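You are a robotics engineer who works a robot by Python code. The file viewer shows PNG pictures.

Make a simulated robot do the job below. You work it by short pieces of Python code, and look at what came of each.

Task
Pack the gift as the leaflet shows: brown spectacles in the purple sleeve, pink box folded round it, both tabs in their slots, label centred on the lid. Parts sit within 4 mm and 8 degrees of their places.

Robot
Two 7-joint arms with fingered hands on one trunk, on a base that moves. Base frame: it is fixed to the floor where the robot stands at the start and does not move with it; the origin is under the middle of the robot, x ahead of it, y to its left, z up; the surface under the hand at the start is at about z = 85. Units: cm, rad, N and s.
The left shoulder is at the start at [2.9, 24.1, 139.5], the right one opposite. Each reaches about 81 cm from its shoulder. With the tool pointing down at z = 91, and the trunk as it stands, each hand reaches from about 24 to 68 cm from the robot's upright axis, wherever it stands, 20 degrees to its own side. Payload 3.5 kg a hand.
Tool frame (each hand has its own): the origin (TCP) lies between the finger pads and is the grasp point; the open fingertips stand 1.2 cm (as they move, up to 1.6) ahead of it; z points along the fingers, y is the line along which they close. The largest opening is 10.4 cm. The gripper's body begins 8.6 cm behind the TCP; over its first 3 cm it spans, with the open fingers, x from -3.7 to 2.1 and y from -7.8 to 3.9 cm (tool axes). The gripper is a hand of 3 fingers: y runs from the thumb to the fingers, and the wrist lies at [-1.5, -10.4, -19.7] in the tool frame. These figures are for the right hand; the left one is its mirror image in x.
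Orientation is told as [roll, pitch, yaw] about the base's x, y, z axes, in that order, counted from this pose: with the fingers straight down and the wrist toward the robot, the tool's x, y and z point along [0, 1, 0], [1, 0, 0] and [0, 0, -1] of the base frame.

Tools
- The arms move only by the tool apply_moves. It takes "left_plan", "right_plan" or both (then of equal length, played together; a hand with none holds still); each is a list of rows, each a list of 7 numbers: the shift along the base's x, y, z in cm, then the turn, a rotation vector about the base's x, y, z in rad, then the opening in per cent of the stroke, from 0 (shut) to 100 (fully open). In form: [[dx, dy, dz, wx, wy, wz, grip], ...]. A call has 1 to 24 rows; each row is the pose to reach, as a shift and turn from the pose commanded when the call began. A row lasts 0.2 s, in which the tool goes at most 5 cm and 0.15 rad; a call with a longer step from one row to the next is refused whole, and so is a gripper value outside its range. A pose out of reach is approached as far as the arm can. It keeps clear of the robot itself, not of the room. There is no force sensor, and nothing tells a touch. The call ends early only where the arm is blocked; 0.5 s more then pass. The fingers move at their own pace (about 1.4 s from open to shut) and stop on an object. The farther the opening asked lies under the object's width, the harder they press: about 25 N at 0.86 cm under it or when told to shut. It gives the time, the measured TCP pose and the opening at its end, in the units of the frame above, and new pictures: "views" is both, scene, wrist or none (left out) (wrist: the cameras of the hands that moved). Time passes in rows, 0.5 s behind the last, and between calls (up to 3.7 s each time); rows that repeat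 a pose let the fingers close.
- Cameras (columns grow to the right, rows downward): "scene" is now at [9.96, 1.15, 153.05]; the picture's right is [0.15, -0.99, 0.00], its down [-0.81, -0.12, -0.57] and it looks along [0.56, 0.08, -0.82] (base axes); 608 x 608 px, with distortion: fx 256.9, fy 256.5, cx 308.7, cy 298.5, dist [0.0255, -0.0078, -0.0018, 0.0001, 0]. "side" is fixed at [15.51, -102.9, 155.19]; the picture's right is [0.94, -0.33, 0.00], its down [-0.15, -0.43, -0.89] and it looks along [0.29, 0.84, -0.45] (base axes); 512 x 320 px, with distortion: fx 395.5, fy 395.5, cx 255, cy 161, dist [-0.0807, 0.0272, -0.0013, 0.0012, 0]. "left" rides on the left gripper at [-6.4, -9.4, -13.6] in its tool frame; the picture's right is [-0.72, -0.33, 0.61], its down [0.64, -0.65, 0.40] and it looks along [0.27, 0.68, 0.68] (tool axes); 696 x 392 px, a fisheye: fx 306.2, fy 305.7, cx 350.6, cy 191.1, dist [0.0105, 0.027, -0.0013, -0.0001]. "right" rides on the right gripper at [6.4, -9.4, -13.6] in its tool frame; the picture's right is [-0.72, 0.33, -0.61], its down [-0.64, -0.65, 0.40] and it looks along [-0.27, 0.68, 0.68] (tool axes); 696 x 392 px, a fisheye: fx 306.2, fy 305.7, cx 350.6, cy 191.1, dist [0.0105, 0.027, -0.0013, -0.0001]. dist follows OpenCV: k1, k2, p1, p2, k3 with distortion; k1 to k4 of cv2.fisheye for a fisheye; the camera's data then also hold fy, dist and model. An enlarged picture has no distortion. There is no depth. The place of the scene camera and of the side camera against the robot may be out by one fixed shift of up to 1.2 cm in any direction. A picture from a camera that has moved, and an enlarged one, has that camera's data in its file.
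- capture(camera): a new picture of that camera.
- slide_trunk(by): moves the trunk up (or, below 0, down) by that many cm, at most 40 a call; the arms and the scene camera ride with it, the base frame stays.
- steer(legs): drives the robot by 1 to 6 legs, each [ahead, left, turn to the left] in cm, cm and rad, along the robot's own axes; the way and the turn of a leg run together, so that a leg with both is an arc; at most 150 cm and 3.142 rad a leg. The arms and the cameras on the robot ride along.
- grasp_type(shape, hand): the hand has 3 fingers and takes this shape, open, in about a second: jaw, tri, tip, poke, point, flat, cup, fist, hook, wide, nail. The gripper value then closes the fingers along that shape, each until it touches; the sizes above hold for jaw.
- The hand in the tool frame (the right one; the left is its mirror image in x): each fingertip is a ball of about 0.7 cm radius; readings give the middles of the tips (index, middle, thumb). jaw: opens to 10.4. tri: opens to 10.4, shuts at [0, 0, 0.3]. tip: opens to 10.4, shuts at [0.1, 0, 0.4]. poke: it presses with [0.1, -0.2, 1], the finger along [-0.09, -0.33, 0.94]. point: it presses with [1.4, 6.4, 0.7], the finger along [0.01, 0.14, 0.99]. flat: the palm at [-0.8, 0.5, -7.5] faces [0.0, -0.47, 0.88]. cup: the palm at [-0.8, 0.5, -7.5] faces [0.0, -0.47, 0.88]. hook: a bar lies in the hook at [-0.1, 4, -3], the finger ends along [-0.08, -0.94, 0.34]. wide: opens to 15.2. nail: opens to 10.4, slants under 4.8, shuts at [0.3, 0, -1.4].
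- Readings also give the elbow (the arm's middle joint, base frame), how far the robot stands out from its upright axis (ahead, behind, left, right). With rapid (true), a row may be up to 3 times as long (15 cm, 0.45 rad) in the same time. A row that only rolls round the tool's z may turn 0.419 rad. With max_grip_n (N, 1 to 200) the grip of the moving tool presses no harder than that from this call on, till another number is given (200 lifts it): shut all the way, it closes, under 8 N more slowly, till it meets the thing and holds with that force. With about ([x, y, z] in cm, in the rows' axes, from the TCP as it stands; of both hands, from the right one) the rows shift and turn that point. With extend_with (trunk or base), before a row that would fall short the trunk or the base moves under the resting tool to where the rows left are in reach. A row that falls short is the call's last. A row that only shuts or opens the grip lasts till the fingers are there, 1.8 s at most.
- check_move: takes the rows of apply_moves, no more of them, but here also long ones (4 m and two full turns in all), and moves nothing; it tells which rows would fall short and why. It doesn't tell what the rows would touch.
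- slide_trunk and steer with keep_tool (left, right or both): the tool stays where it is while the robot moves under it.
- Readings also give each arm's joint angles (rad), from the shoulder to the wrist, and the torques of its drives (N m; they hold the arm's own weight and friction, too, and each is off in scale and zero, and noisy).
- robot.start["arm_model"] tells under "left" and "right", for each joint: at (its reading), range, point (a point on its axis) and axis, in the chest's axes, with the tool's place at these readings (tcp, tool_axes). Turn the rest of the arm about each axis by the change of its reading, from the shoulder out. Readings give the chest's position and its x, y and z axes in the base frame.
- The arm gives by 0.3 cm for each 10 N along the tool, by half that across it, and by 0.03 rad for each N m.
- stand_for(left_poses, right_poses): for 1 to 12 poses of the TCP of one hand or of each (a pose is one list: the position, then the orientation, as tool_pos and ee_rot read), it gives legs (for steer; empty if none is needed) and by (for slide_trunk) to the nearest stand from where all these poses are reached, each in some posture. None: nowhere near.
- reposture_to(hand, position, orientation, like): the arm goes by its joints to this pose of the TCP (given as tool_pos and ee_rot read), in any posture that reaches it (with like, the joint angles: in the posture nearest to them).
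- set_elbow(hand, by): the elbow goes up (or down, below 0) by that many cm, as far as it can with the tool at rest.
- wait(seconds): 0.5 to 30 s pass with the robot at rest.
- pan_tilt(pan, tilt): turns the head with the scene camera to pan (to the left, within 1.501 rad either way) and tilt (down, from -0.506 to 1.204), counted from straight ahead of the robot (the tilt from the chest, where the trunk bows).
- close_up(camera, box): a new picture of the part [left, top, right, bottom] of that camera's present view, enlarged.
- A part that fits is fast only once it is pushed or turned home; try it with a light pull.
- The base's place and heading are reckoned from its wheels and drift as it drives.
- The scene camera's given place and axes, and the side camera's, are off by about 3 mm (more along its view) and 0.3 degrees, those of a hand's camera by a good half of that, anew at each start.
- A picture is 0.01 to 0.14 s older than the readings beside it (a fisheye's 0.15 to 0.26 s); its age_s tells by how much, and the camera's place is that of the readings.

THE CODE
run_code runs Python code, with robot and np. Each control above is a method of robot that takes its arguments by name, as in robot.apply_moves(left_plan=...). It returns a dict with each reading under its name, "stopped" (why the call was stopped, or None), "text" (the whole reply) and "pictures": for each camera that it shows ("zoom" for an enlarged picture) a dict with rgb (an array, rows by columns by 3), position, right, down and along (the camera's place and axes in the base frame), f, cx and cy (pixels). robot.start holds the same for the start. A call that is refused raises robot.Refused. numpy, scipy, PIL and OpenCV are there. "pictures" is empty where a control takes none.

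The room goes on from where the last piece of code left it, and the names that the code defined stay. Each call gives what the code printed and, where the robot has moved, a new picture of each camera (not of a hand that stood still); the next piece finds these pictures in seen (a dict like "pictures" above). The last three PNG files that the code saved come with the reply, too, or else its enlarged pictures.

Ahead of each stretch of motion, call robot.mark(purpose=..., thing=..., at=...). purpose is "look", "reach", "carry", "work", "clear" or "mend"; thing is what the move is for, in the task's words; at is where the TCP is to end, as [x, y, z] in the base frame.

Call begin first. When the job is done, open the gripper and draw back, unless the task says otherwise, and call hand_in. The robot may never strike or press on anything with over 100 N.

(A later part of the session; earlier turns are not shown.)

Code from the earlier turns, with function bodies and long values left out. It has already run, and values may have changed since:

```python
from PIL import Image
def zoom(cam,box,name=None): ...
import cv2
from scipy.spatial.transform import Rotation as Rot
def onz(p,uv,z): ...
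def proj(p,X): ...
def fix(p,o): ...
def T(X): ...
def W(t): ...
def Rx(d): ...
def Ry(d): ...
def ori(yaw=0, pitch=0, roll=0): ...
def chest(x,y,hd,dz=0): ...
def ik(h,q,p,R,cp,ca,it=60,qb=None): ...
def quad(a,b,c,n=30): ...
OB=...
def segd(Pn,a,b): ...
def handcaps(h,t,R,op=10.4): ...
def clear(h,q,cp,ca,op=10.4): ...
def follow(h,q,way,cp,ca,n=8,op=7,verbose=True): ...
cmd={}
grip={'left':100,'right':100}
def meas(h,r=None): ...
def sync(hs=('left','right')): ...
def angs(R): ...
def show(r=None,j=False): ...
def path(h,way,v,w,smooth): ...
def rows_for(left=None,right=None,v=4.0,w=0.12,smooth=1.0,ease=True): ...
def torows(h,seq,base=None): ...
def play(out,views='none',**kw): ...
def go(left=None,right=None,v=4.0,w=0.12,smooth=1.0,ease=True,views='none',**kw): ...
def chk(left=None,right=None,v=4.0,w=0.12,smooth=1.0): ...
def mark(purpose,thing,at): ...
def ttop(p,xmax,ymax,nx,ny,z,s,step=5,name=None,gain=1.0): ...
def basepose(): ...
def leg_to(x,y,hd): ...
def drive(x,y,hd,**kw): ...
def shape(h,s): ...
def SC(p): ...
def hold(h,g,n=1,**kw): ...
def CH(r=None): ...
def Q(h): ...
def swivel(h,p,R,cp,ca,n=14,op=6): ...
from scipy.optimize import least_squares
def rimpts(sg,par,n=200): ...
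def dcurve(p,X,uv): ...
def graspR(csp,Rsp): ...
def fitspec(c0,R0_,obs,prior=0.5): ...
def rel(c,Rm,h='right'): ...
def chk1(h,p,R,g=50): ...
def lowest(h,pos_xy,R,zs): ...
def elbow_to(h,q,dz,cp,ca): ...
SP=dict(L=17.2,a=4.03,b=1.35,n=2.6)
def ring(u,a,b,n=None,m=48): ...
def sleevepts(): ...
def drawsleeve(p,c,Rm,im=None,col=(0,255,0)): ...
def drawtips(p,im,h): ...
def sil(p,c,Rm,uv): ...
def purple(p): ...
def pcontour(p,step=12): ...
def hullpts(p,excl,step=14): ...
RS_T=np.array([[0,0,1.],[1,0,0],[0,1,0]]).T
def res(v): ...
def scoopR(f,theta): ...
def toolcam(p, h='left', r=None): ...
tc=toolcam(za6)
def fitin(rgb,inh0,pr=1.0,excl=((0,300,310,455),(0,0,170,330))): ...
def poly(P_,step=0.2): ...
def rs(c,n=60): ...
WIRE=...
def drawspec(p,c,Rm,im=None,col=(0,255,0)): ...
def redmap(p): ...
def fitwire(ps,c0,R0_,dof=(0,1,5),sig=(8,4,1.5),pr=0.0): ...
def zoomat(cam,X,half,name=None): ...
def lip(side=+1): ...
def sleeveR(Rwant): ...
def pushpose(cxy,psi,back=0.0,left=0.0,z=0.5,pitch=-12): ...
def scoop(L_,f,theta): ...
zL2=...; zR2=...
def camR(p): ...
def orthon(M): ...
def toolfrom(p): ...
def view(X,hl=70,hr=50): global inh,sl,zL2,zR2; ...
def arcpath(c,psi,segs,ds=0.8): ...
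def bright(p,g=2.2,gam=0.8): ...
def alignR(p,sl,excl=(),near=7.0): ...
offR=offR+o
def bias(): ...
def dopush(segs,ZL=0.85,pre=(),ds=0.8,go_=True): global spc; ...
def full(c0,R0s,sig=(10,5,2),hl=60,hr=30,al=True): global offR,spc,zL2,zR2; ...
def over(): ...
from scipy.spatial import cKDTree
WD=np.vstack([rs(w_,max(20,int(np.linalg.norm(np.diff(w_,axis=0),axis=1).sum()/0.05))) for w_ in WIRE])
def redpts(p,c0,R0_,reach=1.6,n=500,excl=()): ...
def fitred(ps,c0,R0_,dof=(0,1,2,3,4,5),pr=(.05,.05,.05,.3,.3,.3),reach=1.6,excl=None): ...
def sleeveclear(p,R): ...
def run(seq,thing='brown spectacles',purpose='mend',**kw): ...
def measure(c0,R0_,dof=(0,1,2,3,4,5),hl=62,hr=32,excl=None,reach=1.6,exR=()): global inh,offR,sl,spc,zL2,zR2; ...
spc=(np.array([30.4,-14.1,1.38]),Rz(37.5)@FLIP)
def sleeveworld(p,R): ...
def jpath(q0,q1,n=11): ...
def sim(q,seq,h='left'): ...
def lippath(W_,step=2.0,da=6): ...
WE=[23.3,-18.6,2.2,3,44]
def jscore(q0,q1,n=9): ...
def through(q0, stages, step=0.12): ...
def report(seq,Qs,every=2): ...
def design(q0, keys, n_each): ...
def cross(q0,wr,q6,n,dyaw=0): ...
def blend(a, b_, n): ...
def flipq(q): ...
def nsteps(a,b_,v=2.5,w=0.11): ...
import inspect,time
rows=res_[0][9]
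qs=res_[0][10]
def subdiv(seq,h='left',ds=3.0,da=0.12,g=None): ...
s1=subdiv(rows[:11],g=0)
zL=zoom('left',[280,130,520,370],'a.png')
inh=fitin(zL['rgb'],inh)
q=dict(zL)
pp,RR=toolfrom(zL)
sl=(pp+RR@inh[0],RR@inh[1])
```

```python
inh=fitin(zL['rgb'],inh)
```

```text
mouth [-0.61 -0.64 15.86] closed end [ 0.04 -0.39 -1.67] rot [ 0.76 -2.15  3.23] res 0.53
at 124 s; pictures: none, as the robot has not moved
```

```python
cp,ca=CH(); q0=Q('left')
def tryseq(seq,q0=None,v=False):
    q0=Q('left') if q0 is None else q0
    o=sim(q0,[(a[0],a[1]) for a in seq]); qq=np.array([q0]+[x[0] for x in o])
    print('maxerr %.2f'%max(x[1] for x in o),'max dq %.2f'%np.abs(np.diff(qq,axis=0)).max(),'q6 max %.2f'%qq[:,5].max(),'end',np.round(qq[-1],2))
    if v:
        for a,x in zip(seq,o): print(np.round(a[0],1),'lip',np.round(a[0]+a[1]@lip(1),1),'wr',np.round(x[2][5],1),np.round(x[0],2))
    return qq[-1]
end=scoop([23.3,-18.5,2.5],3,44)
s=blend(cmd['left'],end,14); tryseq(s,v=True)
mid=scoop([24,-14,12],35,33); s2=blend(cmd['left'],mid,9)+blend(mid,end,8); tryseq(s2,v=True)
print(robot.check_move(left_plan=torows('left',[a+(0,) for a in s]))['text'])
print(robot.check_move(left_plan=torows('left',[a+(0,) for a in s2]))['text'])
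```

```text
maxerr 0.00 max dq 0.15 q6 max -0.63 end [ 0.28  0.32 -1.15  0.92 -0.37 -0.63 -0.48]
[ 23.9 -15.9  31.4] lip [ 27.7 -13.1  16.2] wr [ 12.2 -12.6  50.1] [-0.51  0.28 -0.11  1.82 -1.04 -0.71  1.39]
[ 23.  -16.9  30.1] lip [ 27.3 -13.5  15.1] wr [ 11.9 -13.2  49.1] [-0.46  0.32 -0.18  1.77 -1.03 -0.71  1.27]
[ 22.1 -17.8  28.7] lip [ 27.  -13.9  14.1] wr [ 11.5 -13.9  48. ] [-0.41  0.36 -0.25  1.73 -1.02 -0.7   1.14]
[ 21.1 -18.5  27.3] lip [ 26.7 -14.3  13. ] wr [ 11.1 -14.6  47. ] [-0.35  0.39 -0.32  1.68 -0.99 -0.7   1.  ]
[ 20.1 -19.1  25.9] lip [ 26.3 -14.8  12. ] wr [ 10.7 -15.3  45.9] [-0.29  0.41 -0.4   1.63 -0.95 -0.69  0.86]
[ 19.1 -19.6  24.5] lip [ 26.  -15.2  10.9] wr [ 10.2 -15.9  44.7] [-0.23  0.43 -0.48  1.57 -0.91 -0.68  0.72]
[ 18.  -20.   23.1] lip [ 25.7 -15.6   9.9] wr [  9.7 -16.5  43.6] [-0.16  0.44 -0.56  1.51 -0.86 -0.68  0.57]
[ 17.  -20.2  21.7] lip [ 25.3 -16.    8.8] wr [  9.2 -17.1  42.5] [-0.1   0.44 -0.64  1.44 -0.8  -0.67  0.42]
[ 16.  -20.2  20.3] lip [ 25.  -16.4   7.8] wr [  8.6 -17.6  41.3] [-0.03  0.44 -0.73  1.37 -0.74 -0.67  0.28]
[ 15.1 -20.2  19. ] lip [ 24.6 -16.8   6.7] wr [  8.1 -18.1  40.1] [ 0.04  0.43 -0.82  1.3  -0.67 -0.66  0.13]
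[ 14.3 -20.   17.7] lip [ 24.3 -17.3   5.7] wr [  7.5 -18.6  39. ] [ 0.1   0.42 -0.9   1.21 -0.6  -0.66 -0.03]
[ 13.6 -19.8  16.4] lip [ 24.  -17.7   4.6] wr [  6.9 -19.   37.8] [ 0.17  0.39 -0.99  1.12 -0.52 -0.65 -0.18]
[ 12.9 -19.5  15.2] lip [ 23.6 -18.1   3.6] wr [  6.4 -19.3  36.6] [ 0.23  0.36 -1.07  1.03 -0.44 -0.64 -0.33]
[ 12.4 -19.1  14.1] lip [ 23.3 -18.5   2.5] wr [  5.8 -19.6  35.4] [ 0.28  0.32 -1.15  0.92 -0.37 -0.63 -0.48]
maxerr 0.00 max dq 0.25 q6 max -0.63 end [ 0.28  0.32 -1.15  0.92 -0.37 -0.63 -0.48]
[ 24.1 -16.4  31.8] lip [ 27.6 -12.8  16.7] wr [ 13.  -13.8  51. ] [-0.49  0.32 -0.13  1.87 -0.9  -0.77  1.25]
[ 23.3 -17.8  30.7] lip [ 27.1 -13.   16.1] wr [ 13.1 -15.9  50.6] [-0.41  0.4  -0.23  1.86 -0.77 -0.84  1.01]
[ 22.3 -19.2  29.6] lip [ 26.7 -13.1  15.5] wr [ 13.  -18.1  49.8] [-0.32  0.45 -0.33  1.83 -0.66 -0.9   0.79]
[ 21.1 -20.3  28.2] lip [ 26.2 -13.3  14.9] wr [ 12.4 -20.3  48.9] [-0.21  0.48 -0.44  1.78 -0.56 -0.97  0.58]
[ 19.7 -21.1  26.9] lip [ 25.8 -13.4  14.3] wr [ 11.5 -22.4  47.6] [-0.11  0.48 -0.55  1.72 -0.48 -1.02  0.38]
[ 18.2 -21.6  25.4] lip [ 25.3 -13.6  13.7] wr [ 10.3 -24.2  46.2] [-0.01  0.46 -0.65  1.64 -0.41 -1.07  0.19]
[ 16.6 -21.9  24. ] lip [ 24.9 -13.7  13.2] wr [  8.7 -25.7  44.6] [ 0.08  0.43 -0.75  1.54 -0.34 -1.11  0.01]
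[ 15.  -21.8  22.6] lip [ 24.4 -13.9  12.6] wr [  6.9 -26.9  42.8] [ 0.16  0.38 -0.84  1.42 -0.29 -1.15 -0.15]
[ 13.5 -21.4  21.3] lip [ 24. -14.  12.] wr [  4.9 -27.7  41. ] [ 0.23  0.32 -0.92  1.29 -0.25 -1.17 -0.31]
[ 13.1 -21.2  20.4] lip [ 23.9 -14.6  10.8] wr [  4.6 -26.6  40.3] [ 0.23  0.32 -0.95  1.25 -0.26 -1.11 -0.34]
[ 12.8 -20.9  19.5] lip [ 23.8 -15.1   9.6] wr [  4.4 -25.6  39.7] [ 0.23  0.32 -0.98  1.22 -0.27 -1.05 -0.36]
[ 12.6 -20.6  18.6] lip [ 23.7 -15.7   8.4] wr [  4.3 -24.6  39. ] [ 0.24  0.32 -1.01  1.18 -0.28 -0.99 -0.38]
[ 12.4 -20.3  17.7] lip [ 23.6 -16.2   7.2] wr [  4.4 -23.6  38.4] [ 0.24  0.32 -1.04  1.13 -0.3  -0.92 -0.41]
[ 12.3 -20.   16.8] lip [ 23.6 -16.8   6.1] wr [  4.5 -22.5  37.7] [ 0.25  0.33 -1.07  1.09 -0.31 -0.85 -0.43]
[ 12.3 -19.7  15.9] lip [ 23.5 -17.4   4.9] wr [  4.8 -21.5  36.9] [ 0.26  0.32 -1.09  1.04 -0.33 -0.78 -0.45]
[ 12.3 -19.4  15. ] lip [ 23.4 -17.9   3.7] wr [  5.3 -20.6  36.2] [ 0.27  0.32 -1.12  0.98 -0.34 -0.71 -0.47]
[ 12.4 -19.1  14.1] lip [ 23.3 -18.5   2.5] wr [  5.8 -19.6  35.4] [ 0.28  0.32 -1.15  0.92 -0.37 -0.63 -0.48]
left hand would fall short: row 13, 14 (row 13: the arm would meet the robot's body; short by 0.4 cm and 0.052 rad; no clear posture reaches the last pose from here; it does with the tool turned by [0.017, 0.262, -0.017] rad about the base axes; with extend_with the robot looks for a place from which the rows are in reach)
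left fingertips at the last pose, as now bent (base frame): [[8.7, -20.4, 13.0], [8.4, -22.0, 12.9], [10.9, -21.1, 15.3]]
left hand would fall short: row 13, 14, 15, 16, 17 (row 13: the arm would meet the robot's body; short by 0.5 cm and 0.035 rad; no clear posture reaches the last pose from here; it does with the tool turned by [0.017, 0.262, -0.017] rad about the base axes; with extend_with the robot looks for a place from which the rows are in reach)
left fingertips at the last pose, as now bent (base frame): [[8.7, -20.4, 13.0], [8.4, -22.0, 12.9], [10.9, -21.1, 15.3]]
at 124 s; pictures: scene, side
```

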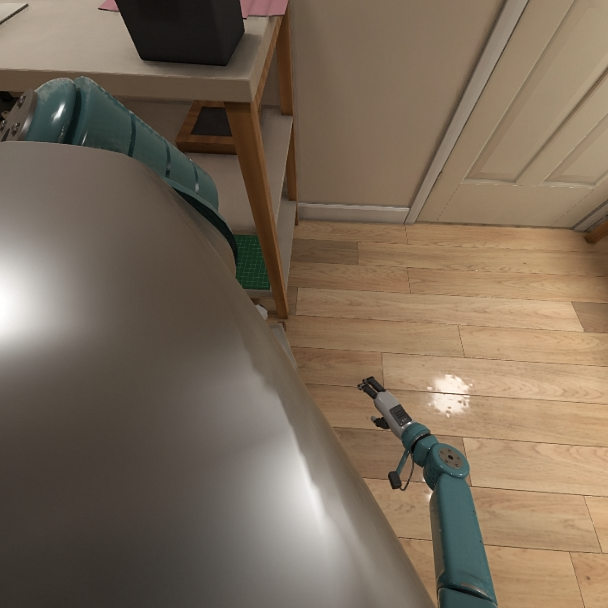

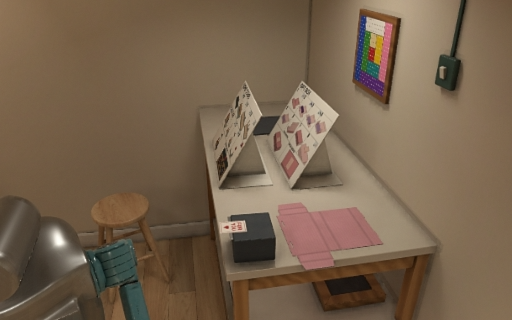

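```python
def ok(seq,g=0):
    c=robot.check_move(left_plan=torows('left',[(a[0],a[1],g) for a in seq])); t_=c['text'].split('\n')[0]
    return ('every row is in reach' in t_),t_
for x in (24.0,24.6,25.2):
  for f_ in (3,10,-5):
    for th_ in (44,47,50):
        e=scoop([x,-18.5,0.4],f_,th_); a=scoop([x+0.3,-18.3,3.5],f_,th_+3)
        o,t_=ok(blend(cmd['left'],a,10)+blend(a,e,3)); print(x,f_,th_,o,'' if o else t_[28:120])
```

```text
24.0 3 44 False row 13 (row 13: the arm would meet the robot's body; short by 1.2 cm and 0.017 rad; no clear
24.0 3 47 True 
24.0 3 50 True 
24.0 10 44 True 
24.0 10 47 True 
24.0 10 50 True 
24.0 -5 44 False row 12, 13 (row 12: the arm would meet the robot's body; short by 1.2 cm and 0.017 rad; no c
24.0 -5 47 True 
24.0 -5 50 True 
24.6 3 44 True 
24.6 3 47 True 
24.6 3 50 True 
24.6 10 44 True 
24.6 10 47 True 
24.6 10 50 True 
24.6 -5 44 False row 13 (row 13: the arm would meet the robot's body; short by 0.6 cm and 0.017 rad; no clear
24.6 -5 47 True 
24.6 -5 50 True 
25.2 3 44 True 
25.2 3 47 True 
25.2 3 50 True 
25.2 10 44 True 
25.2 10 47 True 
25.2 10 50 True 
25.2 -5 44 True 
25.2 -5 47 True 
25.2 -5 50 True
at 124 s; pictures: scene, side
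```

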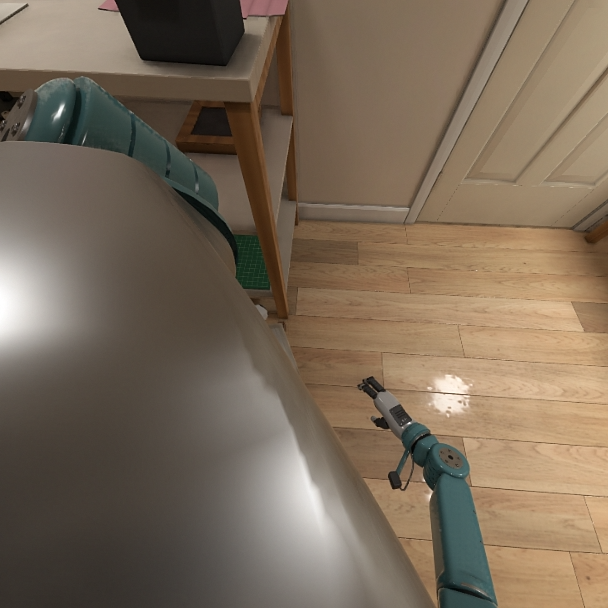

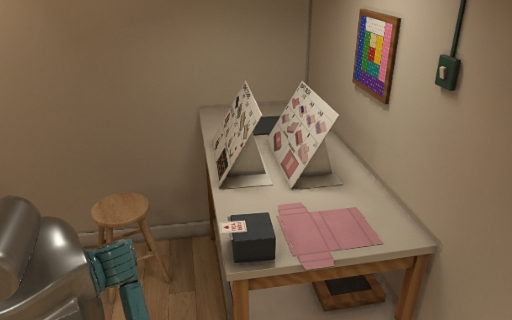

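```python
a=scoop([23.9,-18.5,2.2],4,48)
s=subdiv(blend(cmd['left'],a,14),g=0); print(len(s)); run(s)
measure(*spc,dof=(0,1,5))
```

```text
28
t 130.7 stopped None base [-19.16 -13.07] -63.7 chest z 90.71
  left [ 13.8  -19.42  14.61] [-171.38  -40.85    5.33] w 1.66 err [-0.07 -0.18  0.1 ] 0.007 elb [ 18.14 -11.69  61.52]
     q [ 0.33  0.42 -1.23  1.01 -0.21 -0.59 -0.5 ] tq [-1.52  1.72  0.46  1.79 -0.11 -0.06 -0.01] tips [[-0.64, 1.17, 0.37], [0.98, 1.36, 0.41], [-0.1, -2.03, 0.27]]
  right [  6.84 -47.83  28.06] [24.99 18.05 10.03] w 7.24 err [ 0.01  0.07 -0.05] 0.001 elb [-23.46 -51.1   62.6 ]
     q [ 0.9  -0.01 -1.11  0.63  1.85 -0.76 -1.78] tq [ 7.51 -3.71  1.48  3.44  0.45 -0.28  0.03] tips [[0.64, 4.33, 0.39], [-1.13, 4.3, 0.41], [0.0, -4.4, 0.27]]
mouth [-0.72 -0.53 15.92] closed end [ 0.06 -0.35 -1.61] rot [ 0.55 -2.56  1.87] res 0.44
lip [ 23.79 -18.57   2.1 ] upper lip [ 25.54 -18.37   3.65] theta 48.5 f 4.5 roll 0.9
align [0.36 0.43] res 4.40
spec [ 32.17 -18.21   1.26] axis yaw 5.3 elev 1.6 roll 0.5 mean 0.242 [500, 500]
at 131 s; pictures: scene, left, side, a.png, b.png
```

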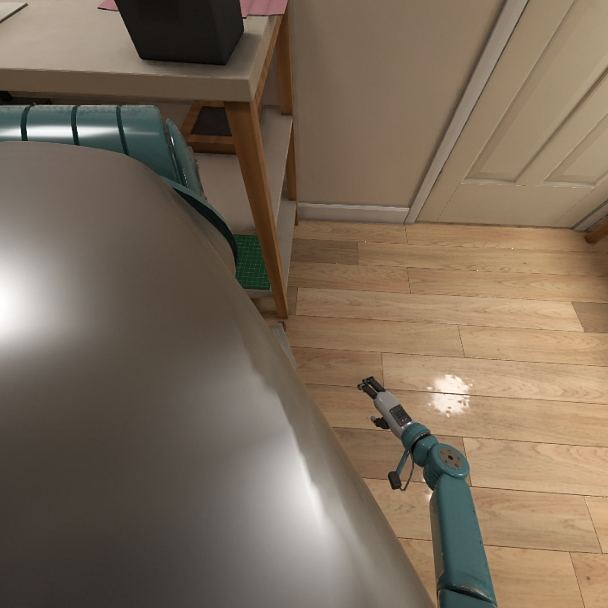

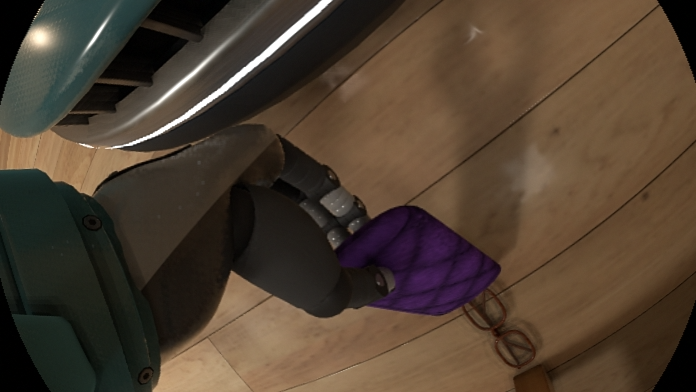

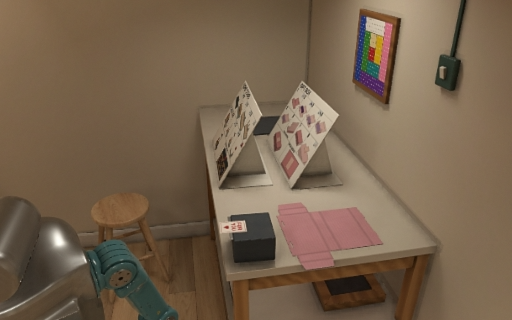

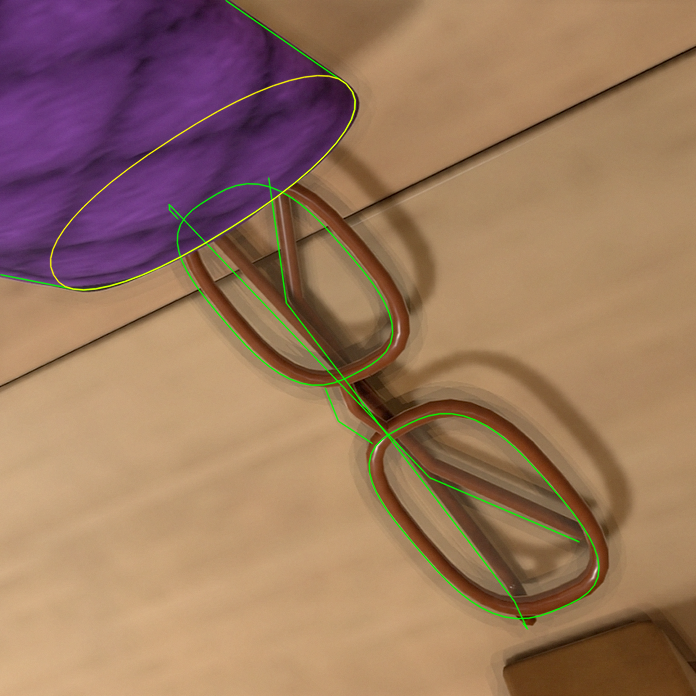

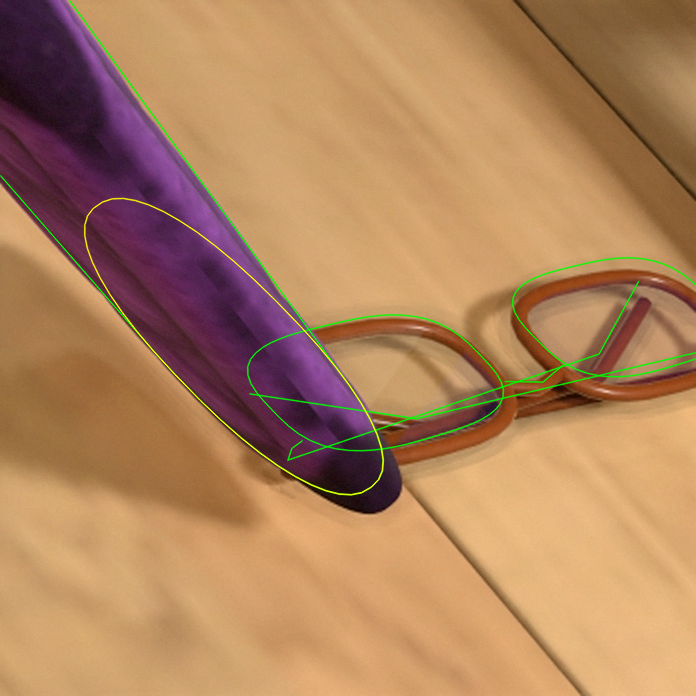

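```python
o=0.36*zR2['right']+0.43*zR2['down']
purple_old=purple
def purple(p):
    im=cv2.GaussianBlur(p['rgb'].astype(np.float32),(0,0),1.2)
    return (im[...,2]+0.5>1.12*im[...,1]+1.0)&(im[...,0]+0.5>1.15*im[...,1]+1.0)
offR=offR-o
measure(*spc,dof=(0,1,5),hr=45); print(offR)
```

```text
mouth [-0.73 -0.56 15.84] closed end [ 0.04 -0.4  -1.69] rot [ 0.47 -2.52  1.97] res 0.45
lip [ 23.76 -18.55   2.17] upper lip [ 25.51 -18.36   3.72] theta 48.6 f 4.4 roll 0.9
align [0.24 0.22] res 2.92
spec [ 32.25 -18.1    1.26] axis yaw 3.7 elev 1.6 roll 0.5 mean 0.241 [500, 500]
[-0.33 -0.08  0.12]
at 131 s; pictures: a.png, b.png
```

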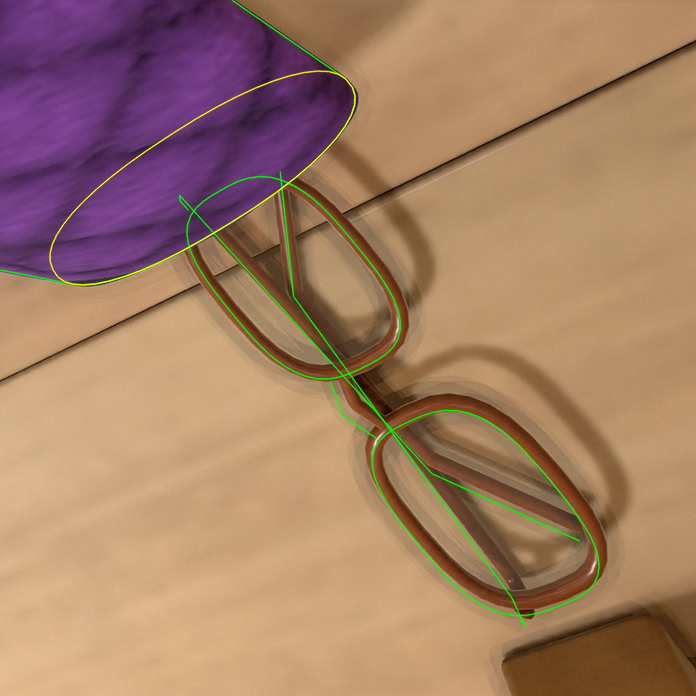

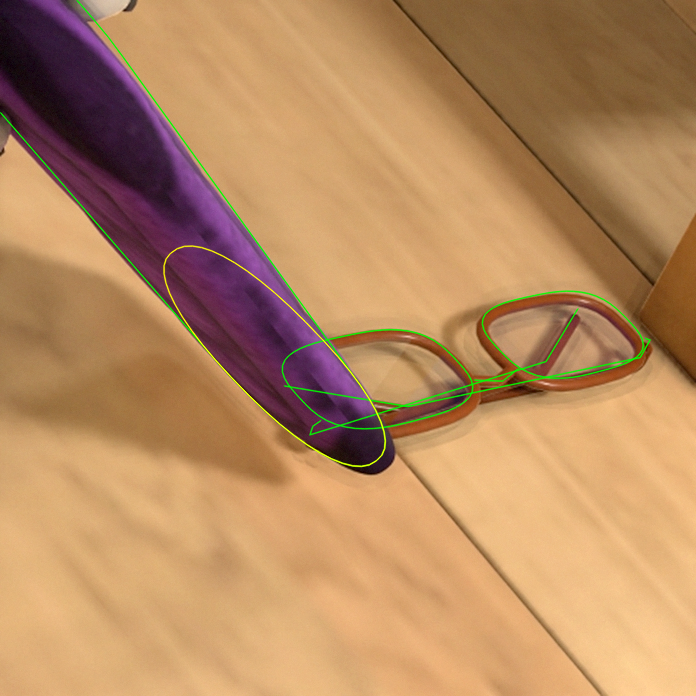

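```python
def joint(c0,R0_,sdof=(0,1,2,5),hl=75,hr=48,reach=1.3,exR=(),excl=None,nsp=350,near=9):
    global spc,zL2,zR2,offR,inh,sl
    zL=zoom('left',[280,130,520,370]); pp,RR=toolfrom(zL)
    pL=dict(tc); pL['rgb']=zL['rgb']; cL=hullpts(pL,((0,300,310,455),(0,0,170,330)),8)
    X=(c0+pp+RR@inh[0])/2
    zL2=zoomat('left',X,hl); zR0=zoomat('right',X,hr); zR2=fix(zR0,offR)
    cR=hullpts(zR2,list(exR)+[(0,0,696,3),(0,692,696,696),(0,0,3,696),(692,0,696,696)],5)
    m=proj(zR2,W(pp+RR@inh[0]))[0]; s_=zR2['f']/np.linalg.norm(W(pp+RR@inh[0])-zR2['position']); cR=cR[np.linalg.norm(cR-m,axis=1)<near*s_]
    sL=tc['f']/30.
    D=[redpts(p,c0,R0_,reach,n=nsp,excl=(excl[i] if excl else ())) for i,p in enumerate((zL2,zR2))]
    i0=inh; ns=len(sdof)
    def un(u):
        ih=(i0[0]+u[:3],Rot.from_rotvec(u[3:6]).as_matrix()@i0[1]); w=np.zeros(6); w[list(sdof)]=u[8:]
        o=u[6]*zR2['right']+u[7]*zR2['down']
        return ih,o,(c0+w[:3],R0_@Rot.from_rotvec(w[3:]).as_matrix()),w
    def f(u):
        ih,o,(c,Rm),w=un(u); zr=fix(zR2,o); Xs=W(WD@Rm.T+c)
        r1=sil(pL,ih[0],ih[1],cL)/sL*10; r2=sil(zr,pp+RR@ih[0],RR@ih[1],cR)/s_*10
        r3=np.concatenate([cKDTree(proj(p,Xs)).query(uv)[0]/k for p,(uv,k) in zip((zL2,zr),D) if len(uv)]+[np.zeros(1)])*5
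        return np.r_[r1,r2,r3,10*((ih[0]+ih[1]@[-15.7,0,0])[1]+0.38),u[3:6]*3,u[6:8]*1.0,w*[.3,.3,1,2,2,2]]
    h_=np.r_[[.02]*3,[.003]*3,.02,.02,np.array([.02,.02,.02,.005,.005,.005])[list(sdof)]]
    s=least_squares(f,np.zeros(8+ns)+1e-3,loss='soft_l1',x_scale=h_*50,jac=lambda u:np.stack([(f(u+d_)-f(u-d_))/(2*np.abs(d_).max()) for d_ in np.diag(h_)],1),max_nfev=40)
    inh,o,spc,w=un(s.x); offR=offR+o; zR2=fix(zR2,o); sl=(pp+RR@inh[0],RR@inh[1]); c,Rm=spc
    print('mouth in tool',inh[0],'rot',np.degrees(Rot.from_matrix(inh[1]@RS_T.T).as_rotvec()),'offR',offR,'res L %.2f R %.2f mm'%(np.abs(s.fun[:len(cL)]).mean(),np.abs(s.fun[len(cL):len(cL)+len(cR)]).mean()))
    print('lip',pp+RR@lip(1),'upper',pp+RR@lip(-1),'theta %.1f'%-np.degrees(np.arcsin(sl[1][2,0])),'f %.1f roll %.1f'%(np.degrees(np.arctan2(sl[1][1,0],sl[1][0,0])),np.degrees(np.arcsin(sl[1][2,1]))))
    print('spec',c,'yaw %.1f elev %.1f roll %.1f'%(np.degrees(np.arctan2(Rm[1,0],Rm[0,0])),np.degrees(np.arcsin(Rm[2,0])),np.degrees(np.arcsin(Rm[2,1]))),[len(d_[0]) for d_ in D]); over()
joint(*spc)
```

```text
mouth in tool [-0.72 -0.48 16.2 ] rot [ 1.12 -2.8   1.59] offR [-0.4  -0.12 -0.02] res L 0.36 R 0.60 mm
lip [ 23.95 -18.58   1.84] upper [ 25.68 -18.38   3.41] theta 48.0 f 4.9 roll 0.9
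spec [ 32.62 -18.07   0.73] yaw 4.2 elev 1.6 roll 0.5 [350, 350]
at 131 s; pictures: a.png, b.png
```

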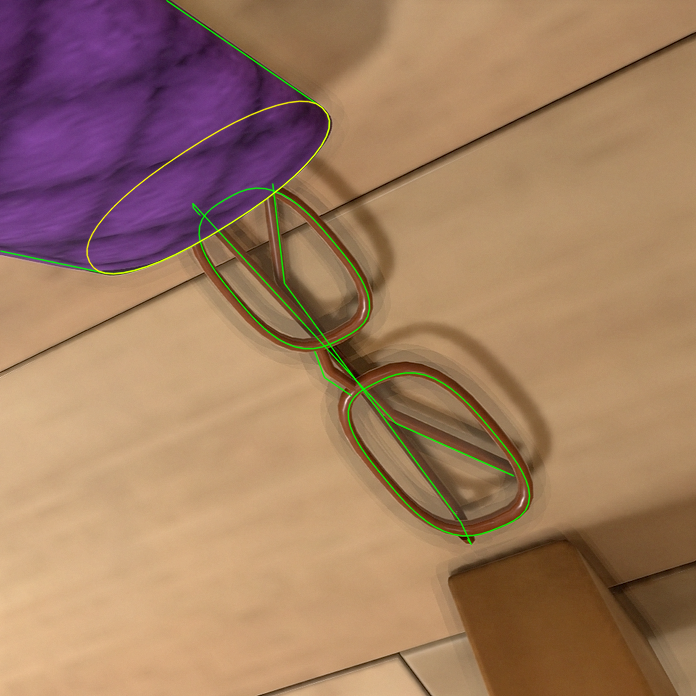

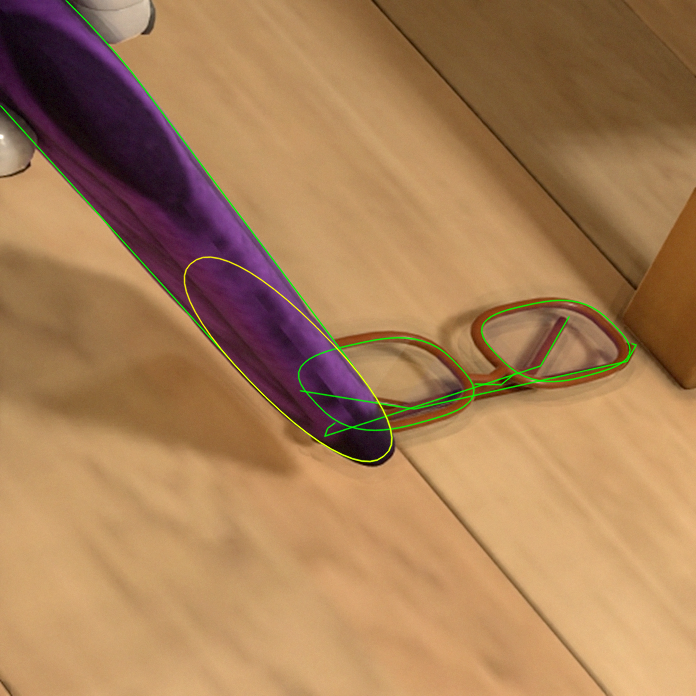

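```python
zf=spc[0][2]-1.26+0.15
for uv in [(451,575),(570,538)]: print('L',T(onz(zL2,uv,zf)))
for uv in [(626,313),(686,387)]: print('R',T(onz(zR2,uv,zf)))
for w_ in WIRE: 
    w_=np.array(w_); print(np.round(w_[[0,len(w_)//2,-1]],2).tolist(), 'ext',np.round(w_.min(0),2),np.round(w_.max(0),2))
X=WD@spc[1].T+spc[0]; print(X[X[:,0].argmax()],X[X[:,0].argmin()],X[:,2].min(),X[:,2].max(),X[:,1].min(),X[:,1].max())
print(SP)
```

```text
L [ 41.03 -19.99  -0.38]
L [ 41.01 -16.21  -0.38]
R [ 41.37 -16.    -0.38]
R [ 41.17 -19.99  -0.38]
[[6.22, 0.0, 0.0], [0.82, -0.13, 0.0], [6.22, -0.0, 0.0]] ext [ 0.82 -1.78  0.  ] [6.22 1.78 0.  ]
[[-6.22, 0.0, 0.0], [-0.82, -0.13, 0.0], [-6.22, -0.0, 0.0]] ext [-6.22 -1.78  0.  ] [-0.82  1.78  0.  ]
[[6.2, 0.96, 0.0], [0.7, 0.69, 0.96], [-5.44, -1.3, 1.02]] ext [-5.44 -1.3   0.  ] [6.45 1.02 1.02]
[[-6.2, 0.96, 0.0], [-0.51, 0.67, 0.49], [5.44, -1.3, 0.55]] ext [-6.45 -1.3   0.  ] [5.44 1.01 0.55]
[[-0.85, 0.9, 0.0], [0.0, 1.2, 0.0], [0.85, 0.9, 0.0]] ext [-0.85  0.9   0.  ] [0.85 1.2  0.  ]
[ 39.12 -18.59   0.79] [ 26.27 -19.55   0.43] -0.45539948985851453 0.9131663111427696 -20.14856862776665 -15.993130690937612
{'L': np.float64(17.54635391160306), 'a': np.float64(4.2260956495188475), 'b': np.float64(1.1727800423881543), 'n': np.float64(2.2822618600501343)}
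at 131 s; pictures: none, as the robot has not moved
```

```python
def lipbias():
    p,R=meas('left'); return (cmd['left'][0]+cmd['left'][1]@lip(1))-(p+R@lip(1))
def lipto(*ways,step=1.0,da=3,check=True,comp=True,**kw):
    b=lipbias() if comp else np.zeros(3); cur=cmd['left']; seq=[]
    for w_ in ways:
        e=scoop(np.array(w_[:3])+b,w_[3],w_[4]); L0=cur[0]+cur[1]@lip(1)
        n=int(np.ceil(max(np.linalg.norm(e[0]+e[1]@lip(1)-L0)/step,np.degrees(np.linalg.norm(Rot.from_matrix(e[1]@cur[1].T).as_rotvec()))/da,1)))
        seq+=blend(cur,e,n); cur=e
    run([a+(0,) for a in seq],**kw)
print(lipbias())
lipto([24.9,-18.6,0.35,4,45.5],step=0.6)
joint(*spc)
```

```text
[ 0.11  0.22 -0.06]
t 131.8 stopped None base [-19.16 -13.07] -63.7 chest z 90.71
  left [ 14.25 -19.22  12.67] [-173.9   -43.09    4.35] w 1.66 err [-0.14 -0.16  0.09] 0.004 elb [ 15.65 -13.44  60.31]
     q [ 0.36  0.32 -1.23  0.81 -0.27 -0.52 -0.48] tq [-0.63  1.59  0.4   1.76 -0.06 -0.15 -0.02] tips [[-0.64, 1.17, 0.37], [0.98, 1.36, 0.41], [-0.1, -2.03, 0.27]]
  right [  6.84 -47.84  28.06] [24.99 18.05 10.03] w 7.24 err [ 0.01  0.06 -0.05] 0.001 elb [-23.46 -51.1   62.6 ]
     q [ 0.9  -0.01 -1.11  0.63  1.85 -0.76 -1.77] tq [ 7.52 -3.52  1.45  3.63  0.46 -0.33  0.03] tips [[0.64, 4.33, 0.39], [-1.13, 4.3, 0.41], [0.0, -4.4, 0.27]]
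mouth in tool [-0.76 -0.49 16.07] rot [ 0.78 -2.9   1.19] offR [-0.36 -0.06  0.06] res L 0.32 R 0.68 mm
lip [ 24.8  -18.39   0.49] upper [ 26.49 -18.26   2.11] theta 46.1 f 4.3 roll 0.2
spec [ 32.62 -18.02   0.79] yaw 3.6 elev 1.6 roll 0.5 [350, 350]
at 132 s; pictures: scene, left, side, a.png, b.png
```

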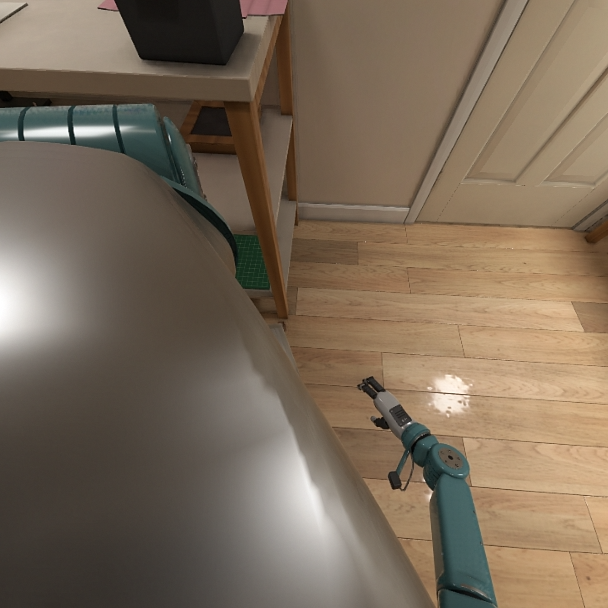

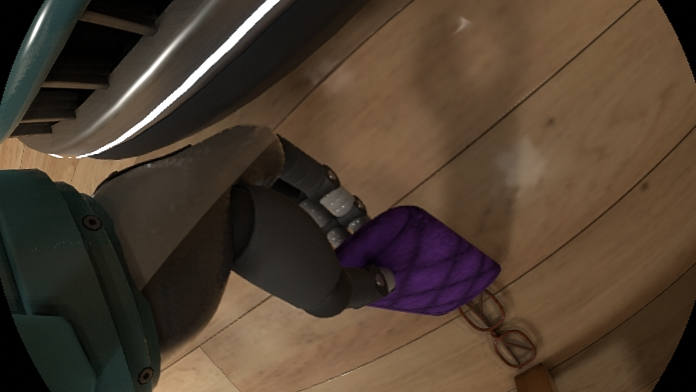

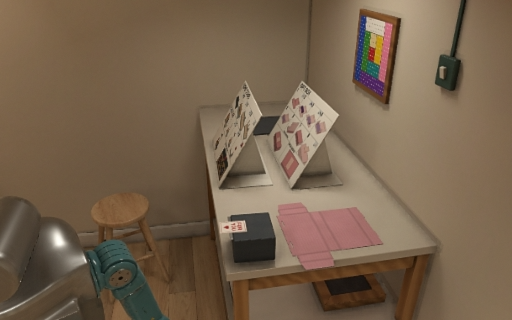

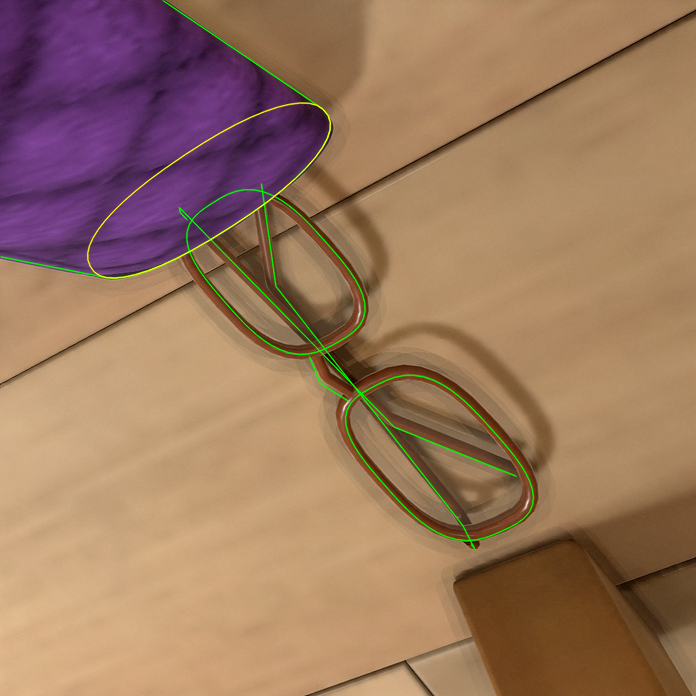

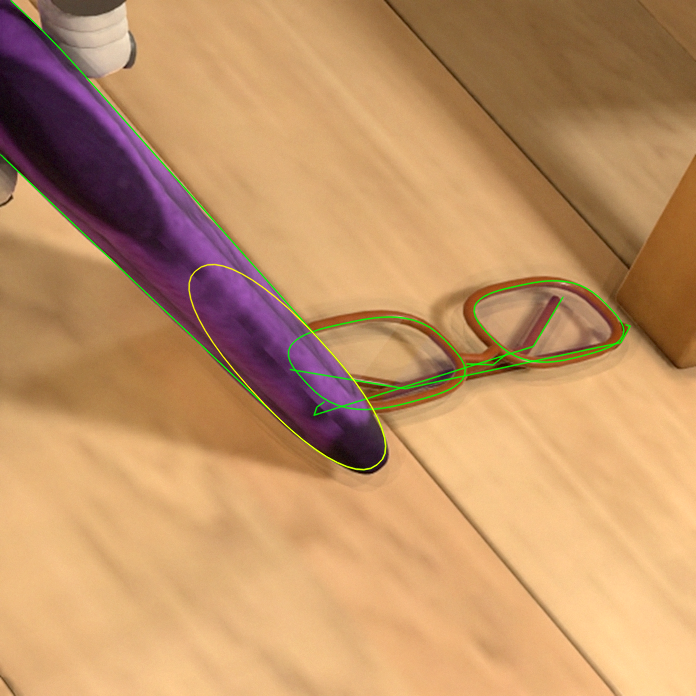

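```python
lipto([25.0,-18.5,-0.08,4,45],[26.9,-18.4,-0.08,4,44],step=0.5)
joint(*spc,sdof=(0,1,2,3,4,5))
```

```text
t 133.3 stopped None base [-19.16 -13.07] -63.7 chest z 90.71
  left [ 15.95 -19.21  11.69] [-174.01  -44.75    4.47] w 1.69 err [-0.22 -0.29 -0.01] 0.009 elb [ 14.65 -14.46  60.21]
     q [ 0.38  0.27 -1.22  0.67 -0.33 -0.46 -0.44] tq [ 0.44  2.83  0.73  0.16 -0.16 -0.41 -0.05] tips [[-0.64, 1.17, 0.37], [0.98, 1.36, 0.41], [-0.1, -2.03, 0.27]]
  right [  6.84 -47.84  28.07] [24.99 18.05 10.03] w 7.24 err [ 0.01  0.06 -0.04] 0.001 elb [-23.46 -51.1   62.6 ]
     q [ 0.9  -0.01 -1.11  0.63  1.85 -0.76 -1.78] tq [ 7.44 -3.89  1.54  3.32  0.48 -0.31  0.  ] tips [[0.64, 4.33, 0.39], [-1.13, 4.3, 0.41], [0.0, -4.4, 0.27]]
mouth in tool [-0.86 -0.54 16.18] rot [ 1.25 -3.38  0.96] offR [-0.3  -0.42  0.09] res L 0.38 R 0.58 mm
lip [ 27.   -18.4   -0.26] upper [ 28.62 -18.27   1.43] theta 43.9 f 4.7 roll 0.0
spec [ 34.24 -18.19   0.63] yaw 3.8 elev 1.5 roll 1.6 [350, 350]
at 133 s; pictures: scene, left, side, a.png, b.png
```

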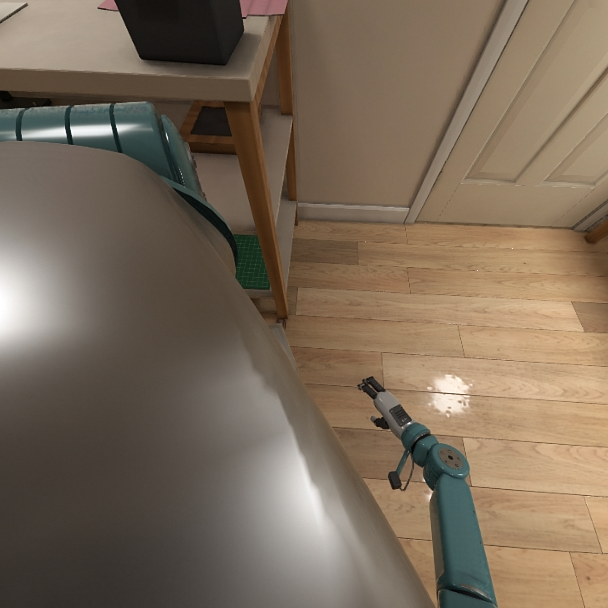

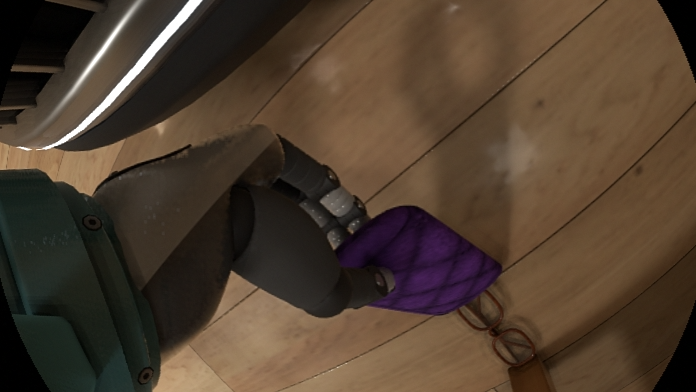

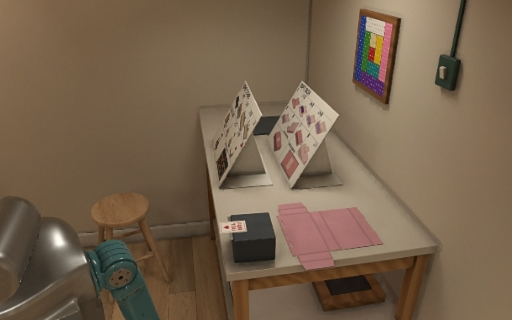

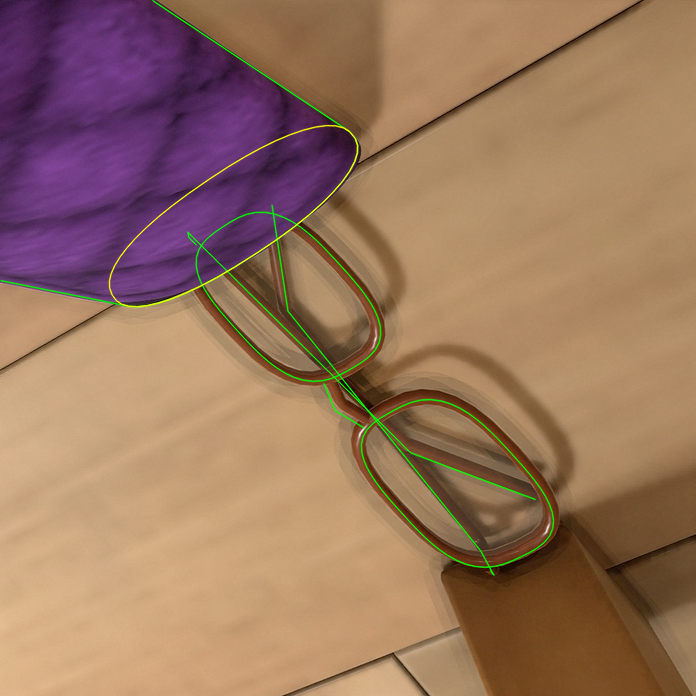

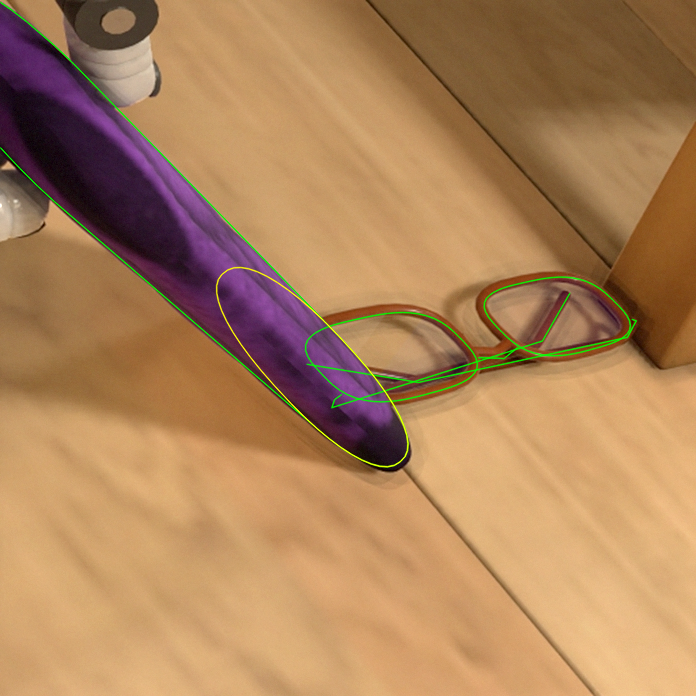

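```python
zA=zoomat('left',sl[0]+np.array([0.5,0,0]),40); zB=zoomat('right',sl[0]+np.array([0,-1,0]),24)
Image.fromarray(bright(zA,1.8)).save('a.png'); Image.fromarray(bright(zB,2.4)).save('b.png')
print(T(zA['position']),T(zB['position']))
```

```text
[ 12.74 -12.11  27.61] [ -6.86 -49.99  38.92]
at 133 s; pictures: a.png, b.png
```

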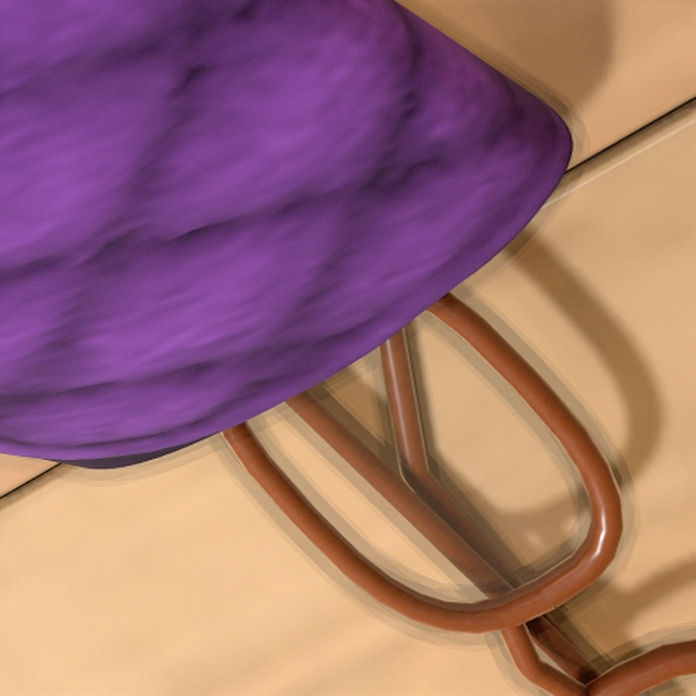

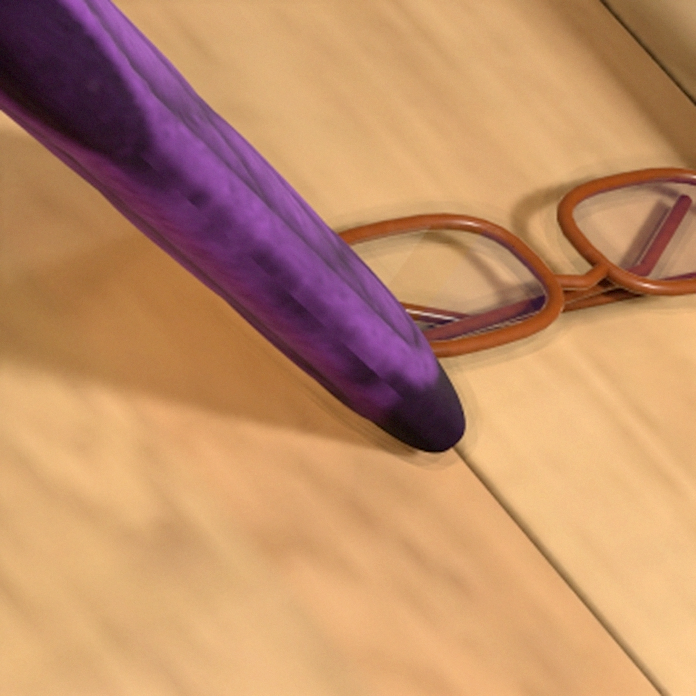

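```python
L_=[]
for k,v in list(globals().items()):
    if isinstance(v,dict) and 'rgb' in v and 'position' in v: L_.append((k,v))
    elif isinstance(v,dict):
        for k2,v2 in v.items():
            if isinstance(v2,dict) and 'rgb' in v2: L_.append((f'{k}[{k2}]',v2))
    elif isinstance(v,list):
        for k2,v2 in enumerate(v):
            if isinstance(v2,dict) and 'rgb' in v2: L_.append((f'{k}[{k2}]',v2))
print(len(L_))
from PIL import ImageDraw
sel=[(k,v) for k,v in L_ if purple_old(v).mean()>0.02]
n=len(sel); c_=7; M=Image.new('RGB',(c_*200,((n+c_-1)//c_)*200))
for i,(k,v) in enumerate(sel):
    im=Image.fromarray(bright(v,1.5)); im.thumbnail((200,200)); ImageDraw.Draw(im).text((2,2),k,fill=(255,255,0)); M.paste(im,((i%c_)*200,(i//c_)*200))
M.save('a.png'); PICS=dict(L_)
```

```text
74
at 133 s; pictures: a.png
```

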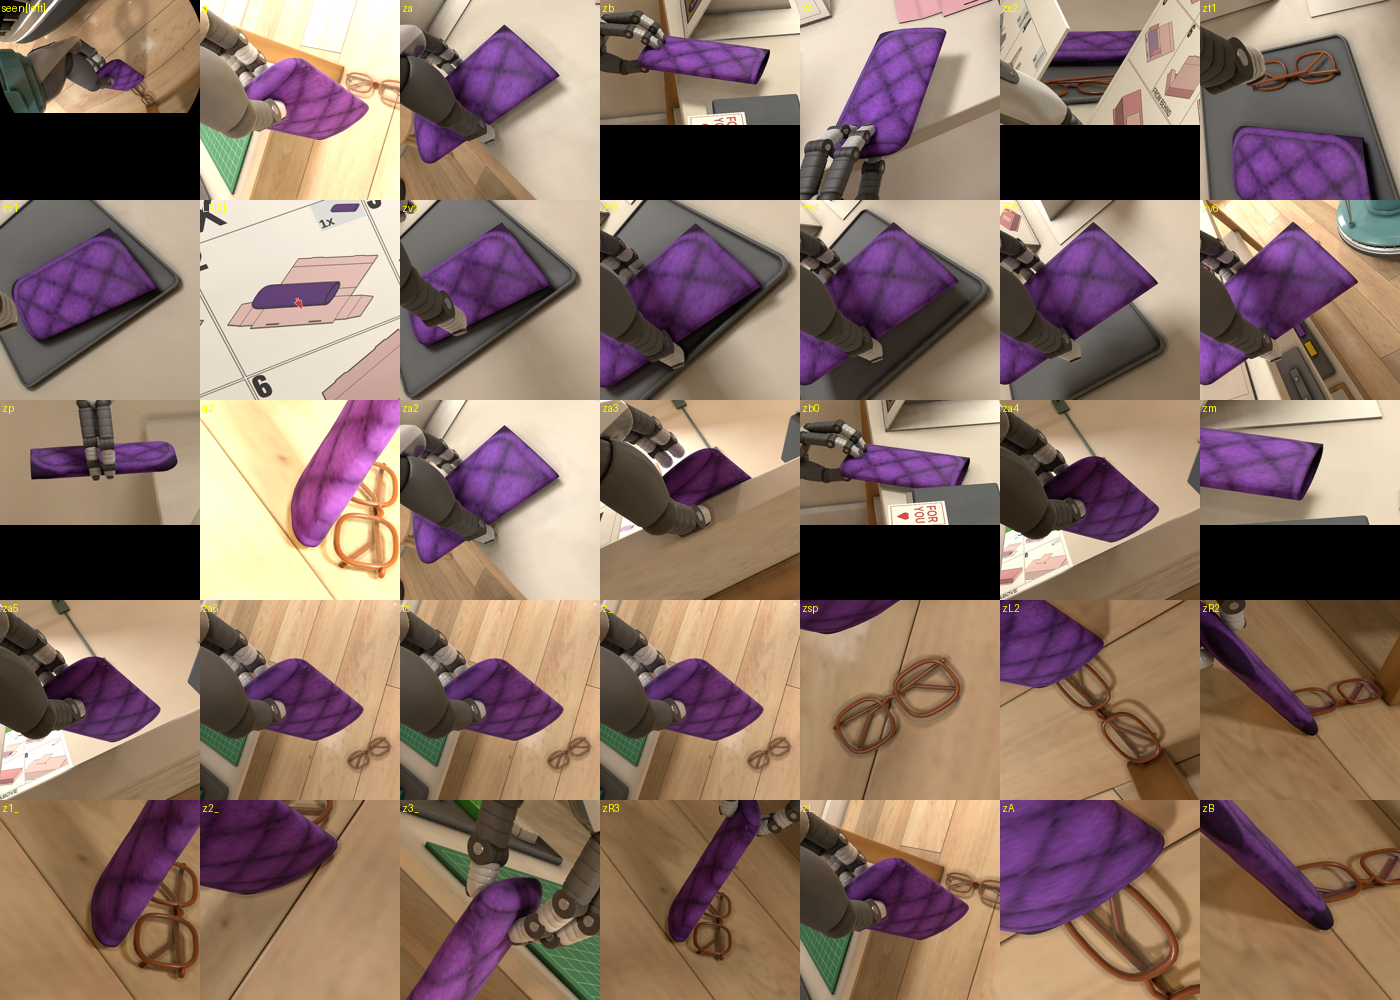

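```python
Image.fromarray(bright(PICS['zm'],2.2)).resize((1392,int(1392*PICS['zm']['rgb'].shape[0]/PICS['zm']['rgb'].shape[1])),Image.LANCZOS).save('a.png')
Image.fromarray(bright(PICS['zp'],2.2)).resize((1392,int(1392*PICS['zp']['rgb'].shape[0]/PICS['zp']['rgb'].shape[1])),Image.LANCZOS).save('b.png')
Image.fromarray(np.hstack([bright(PICS['zt1'],2.0),bright(PICS['zv1'],2.0)])).save('c.png')
```

```text
at 133 s; pictures: a.png, b.png, c.png
```

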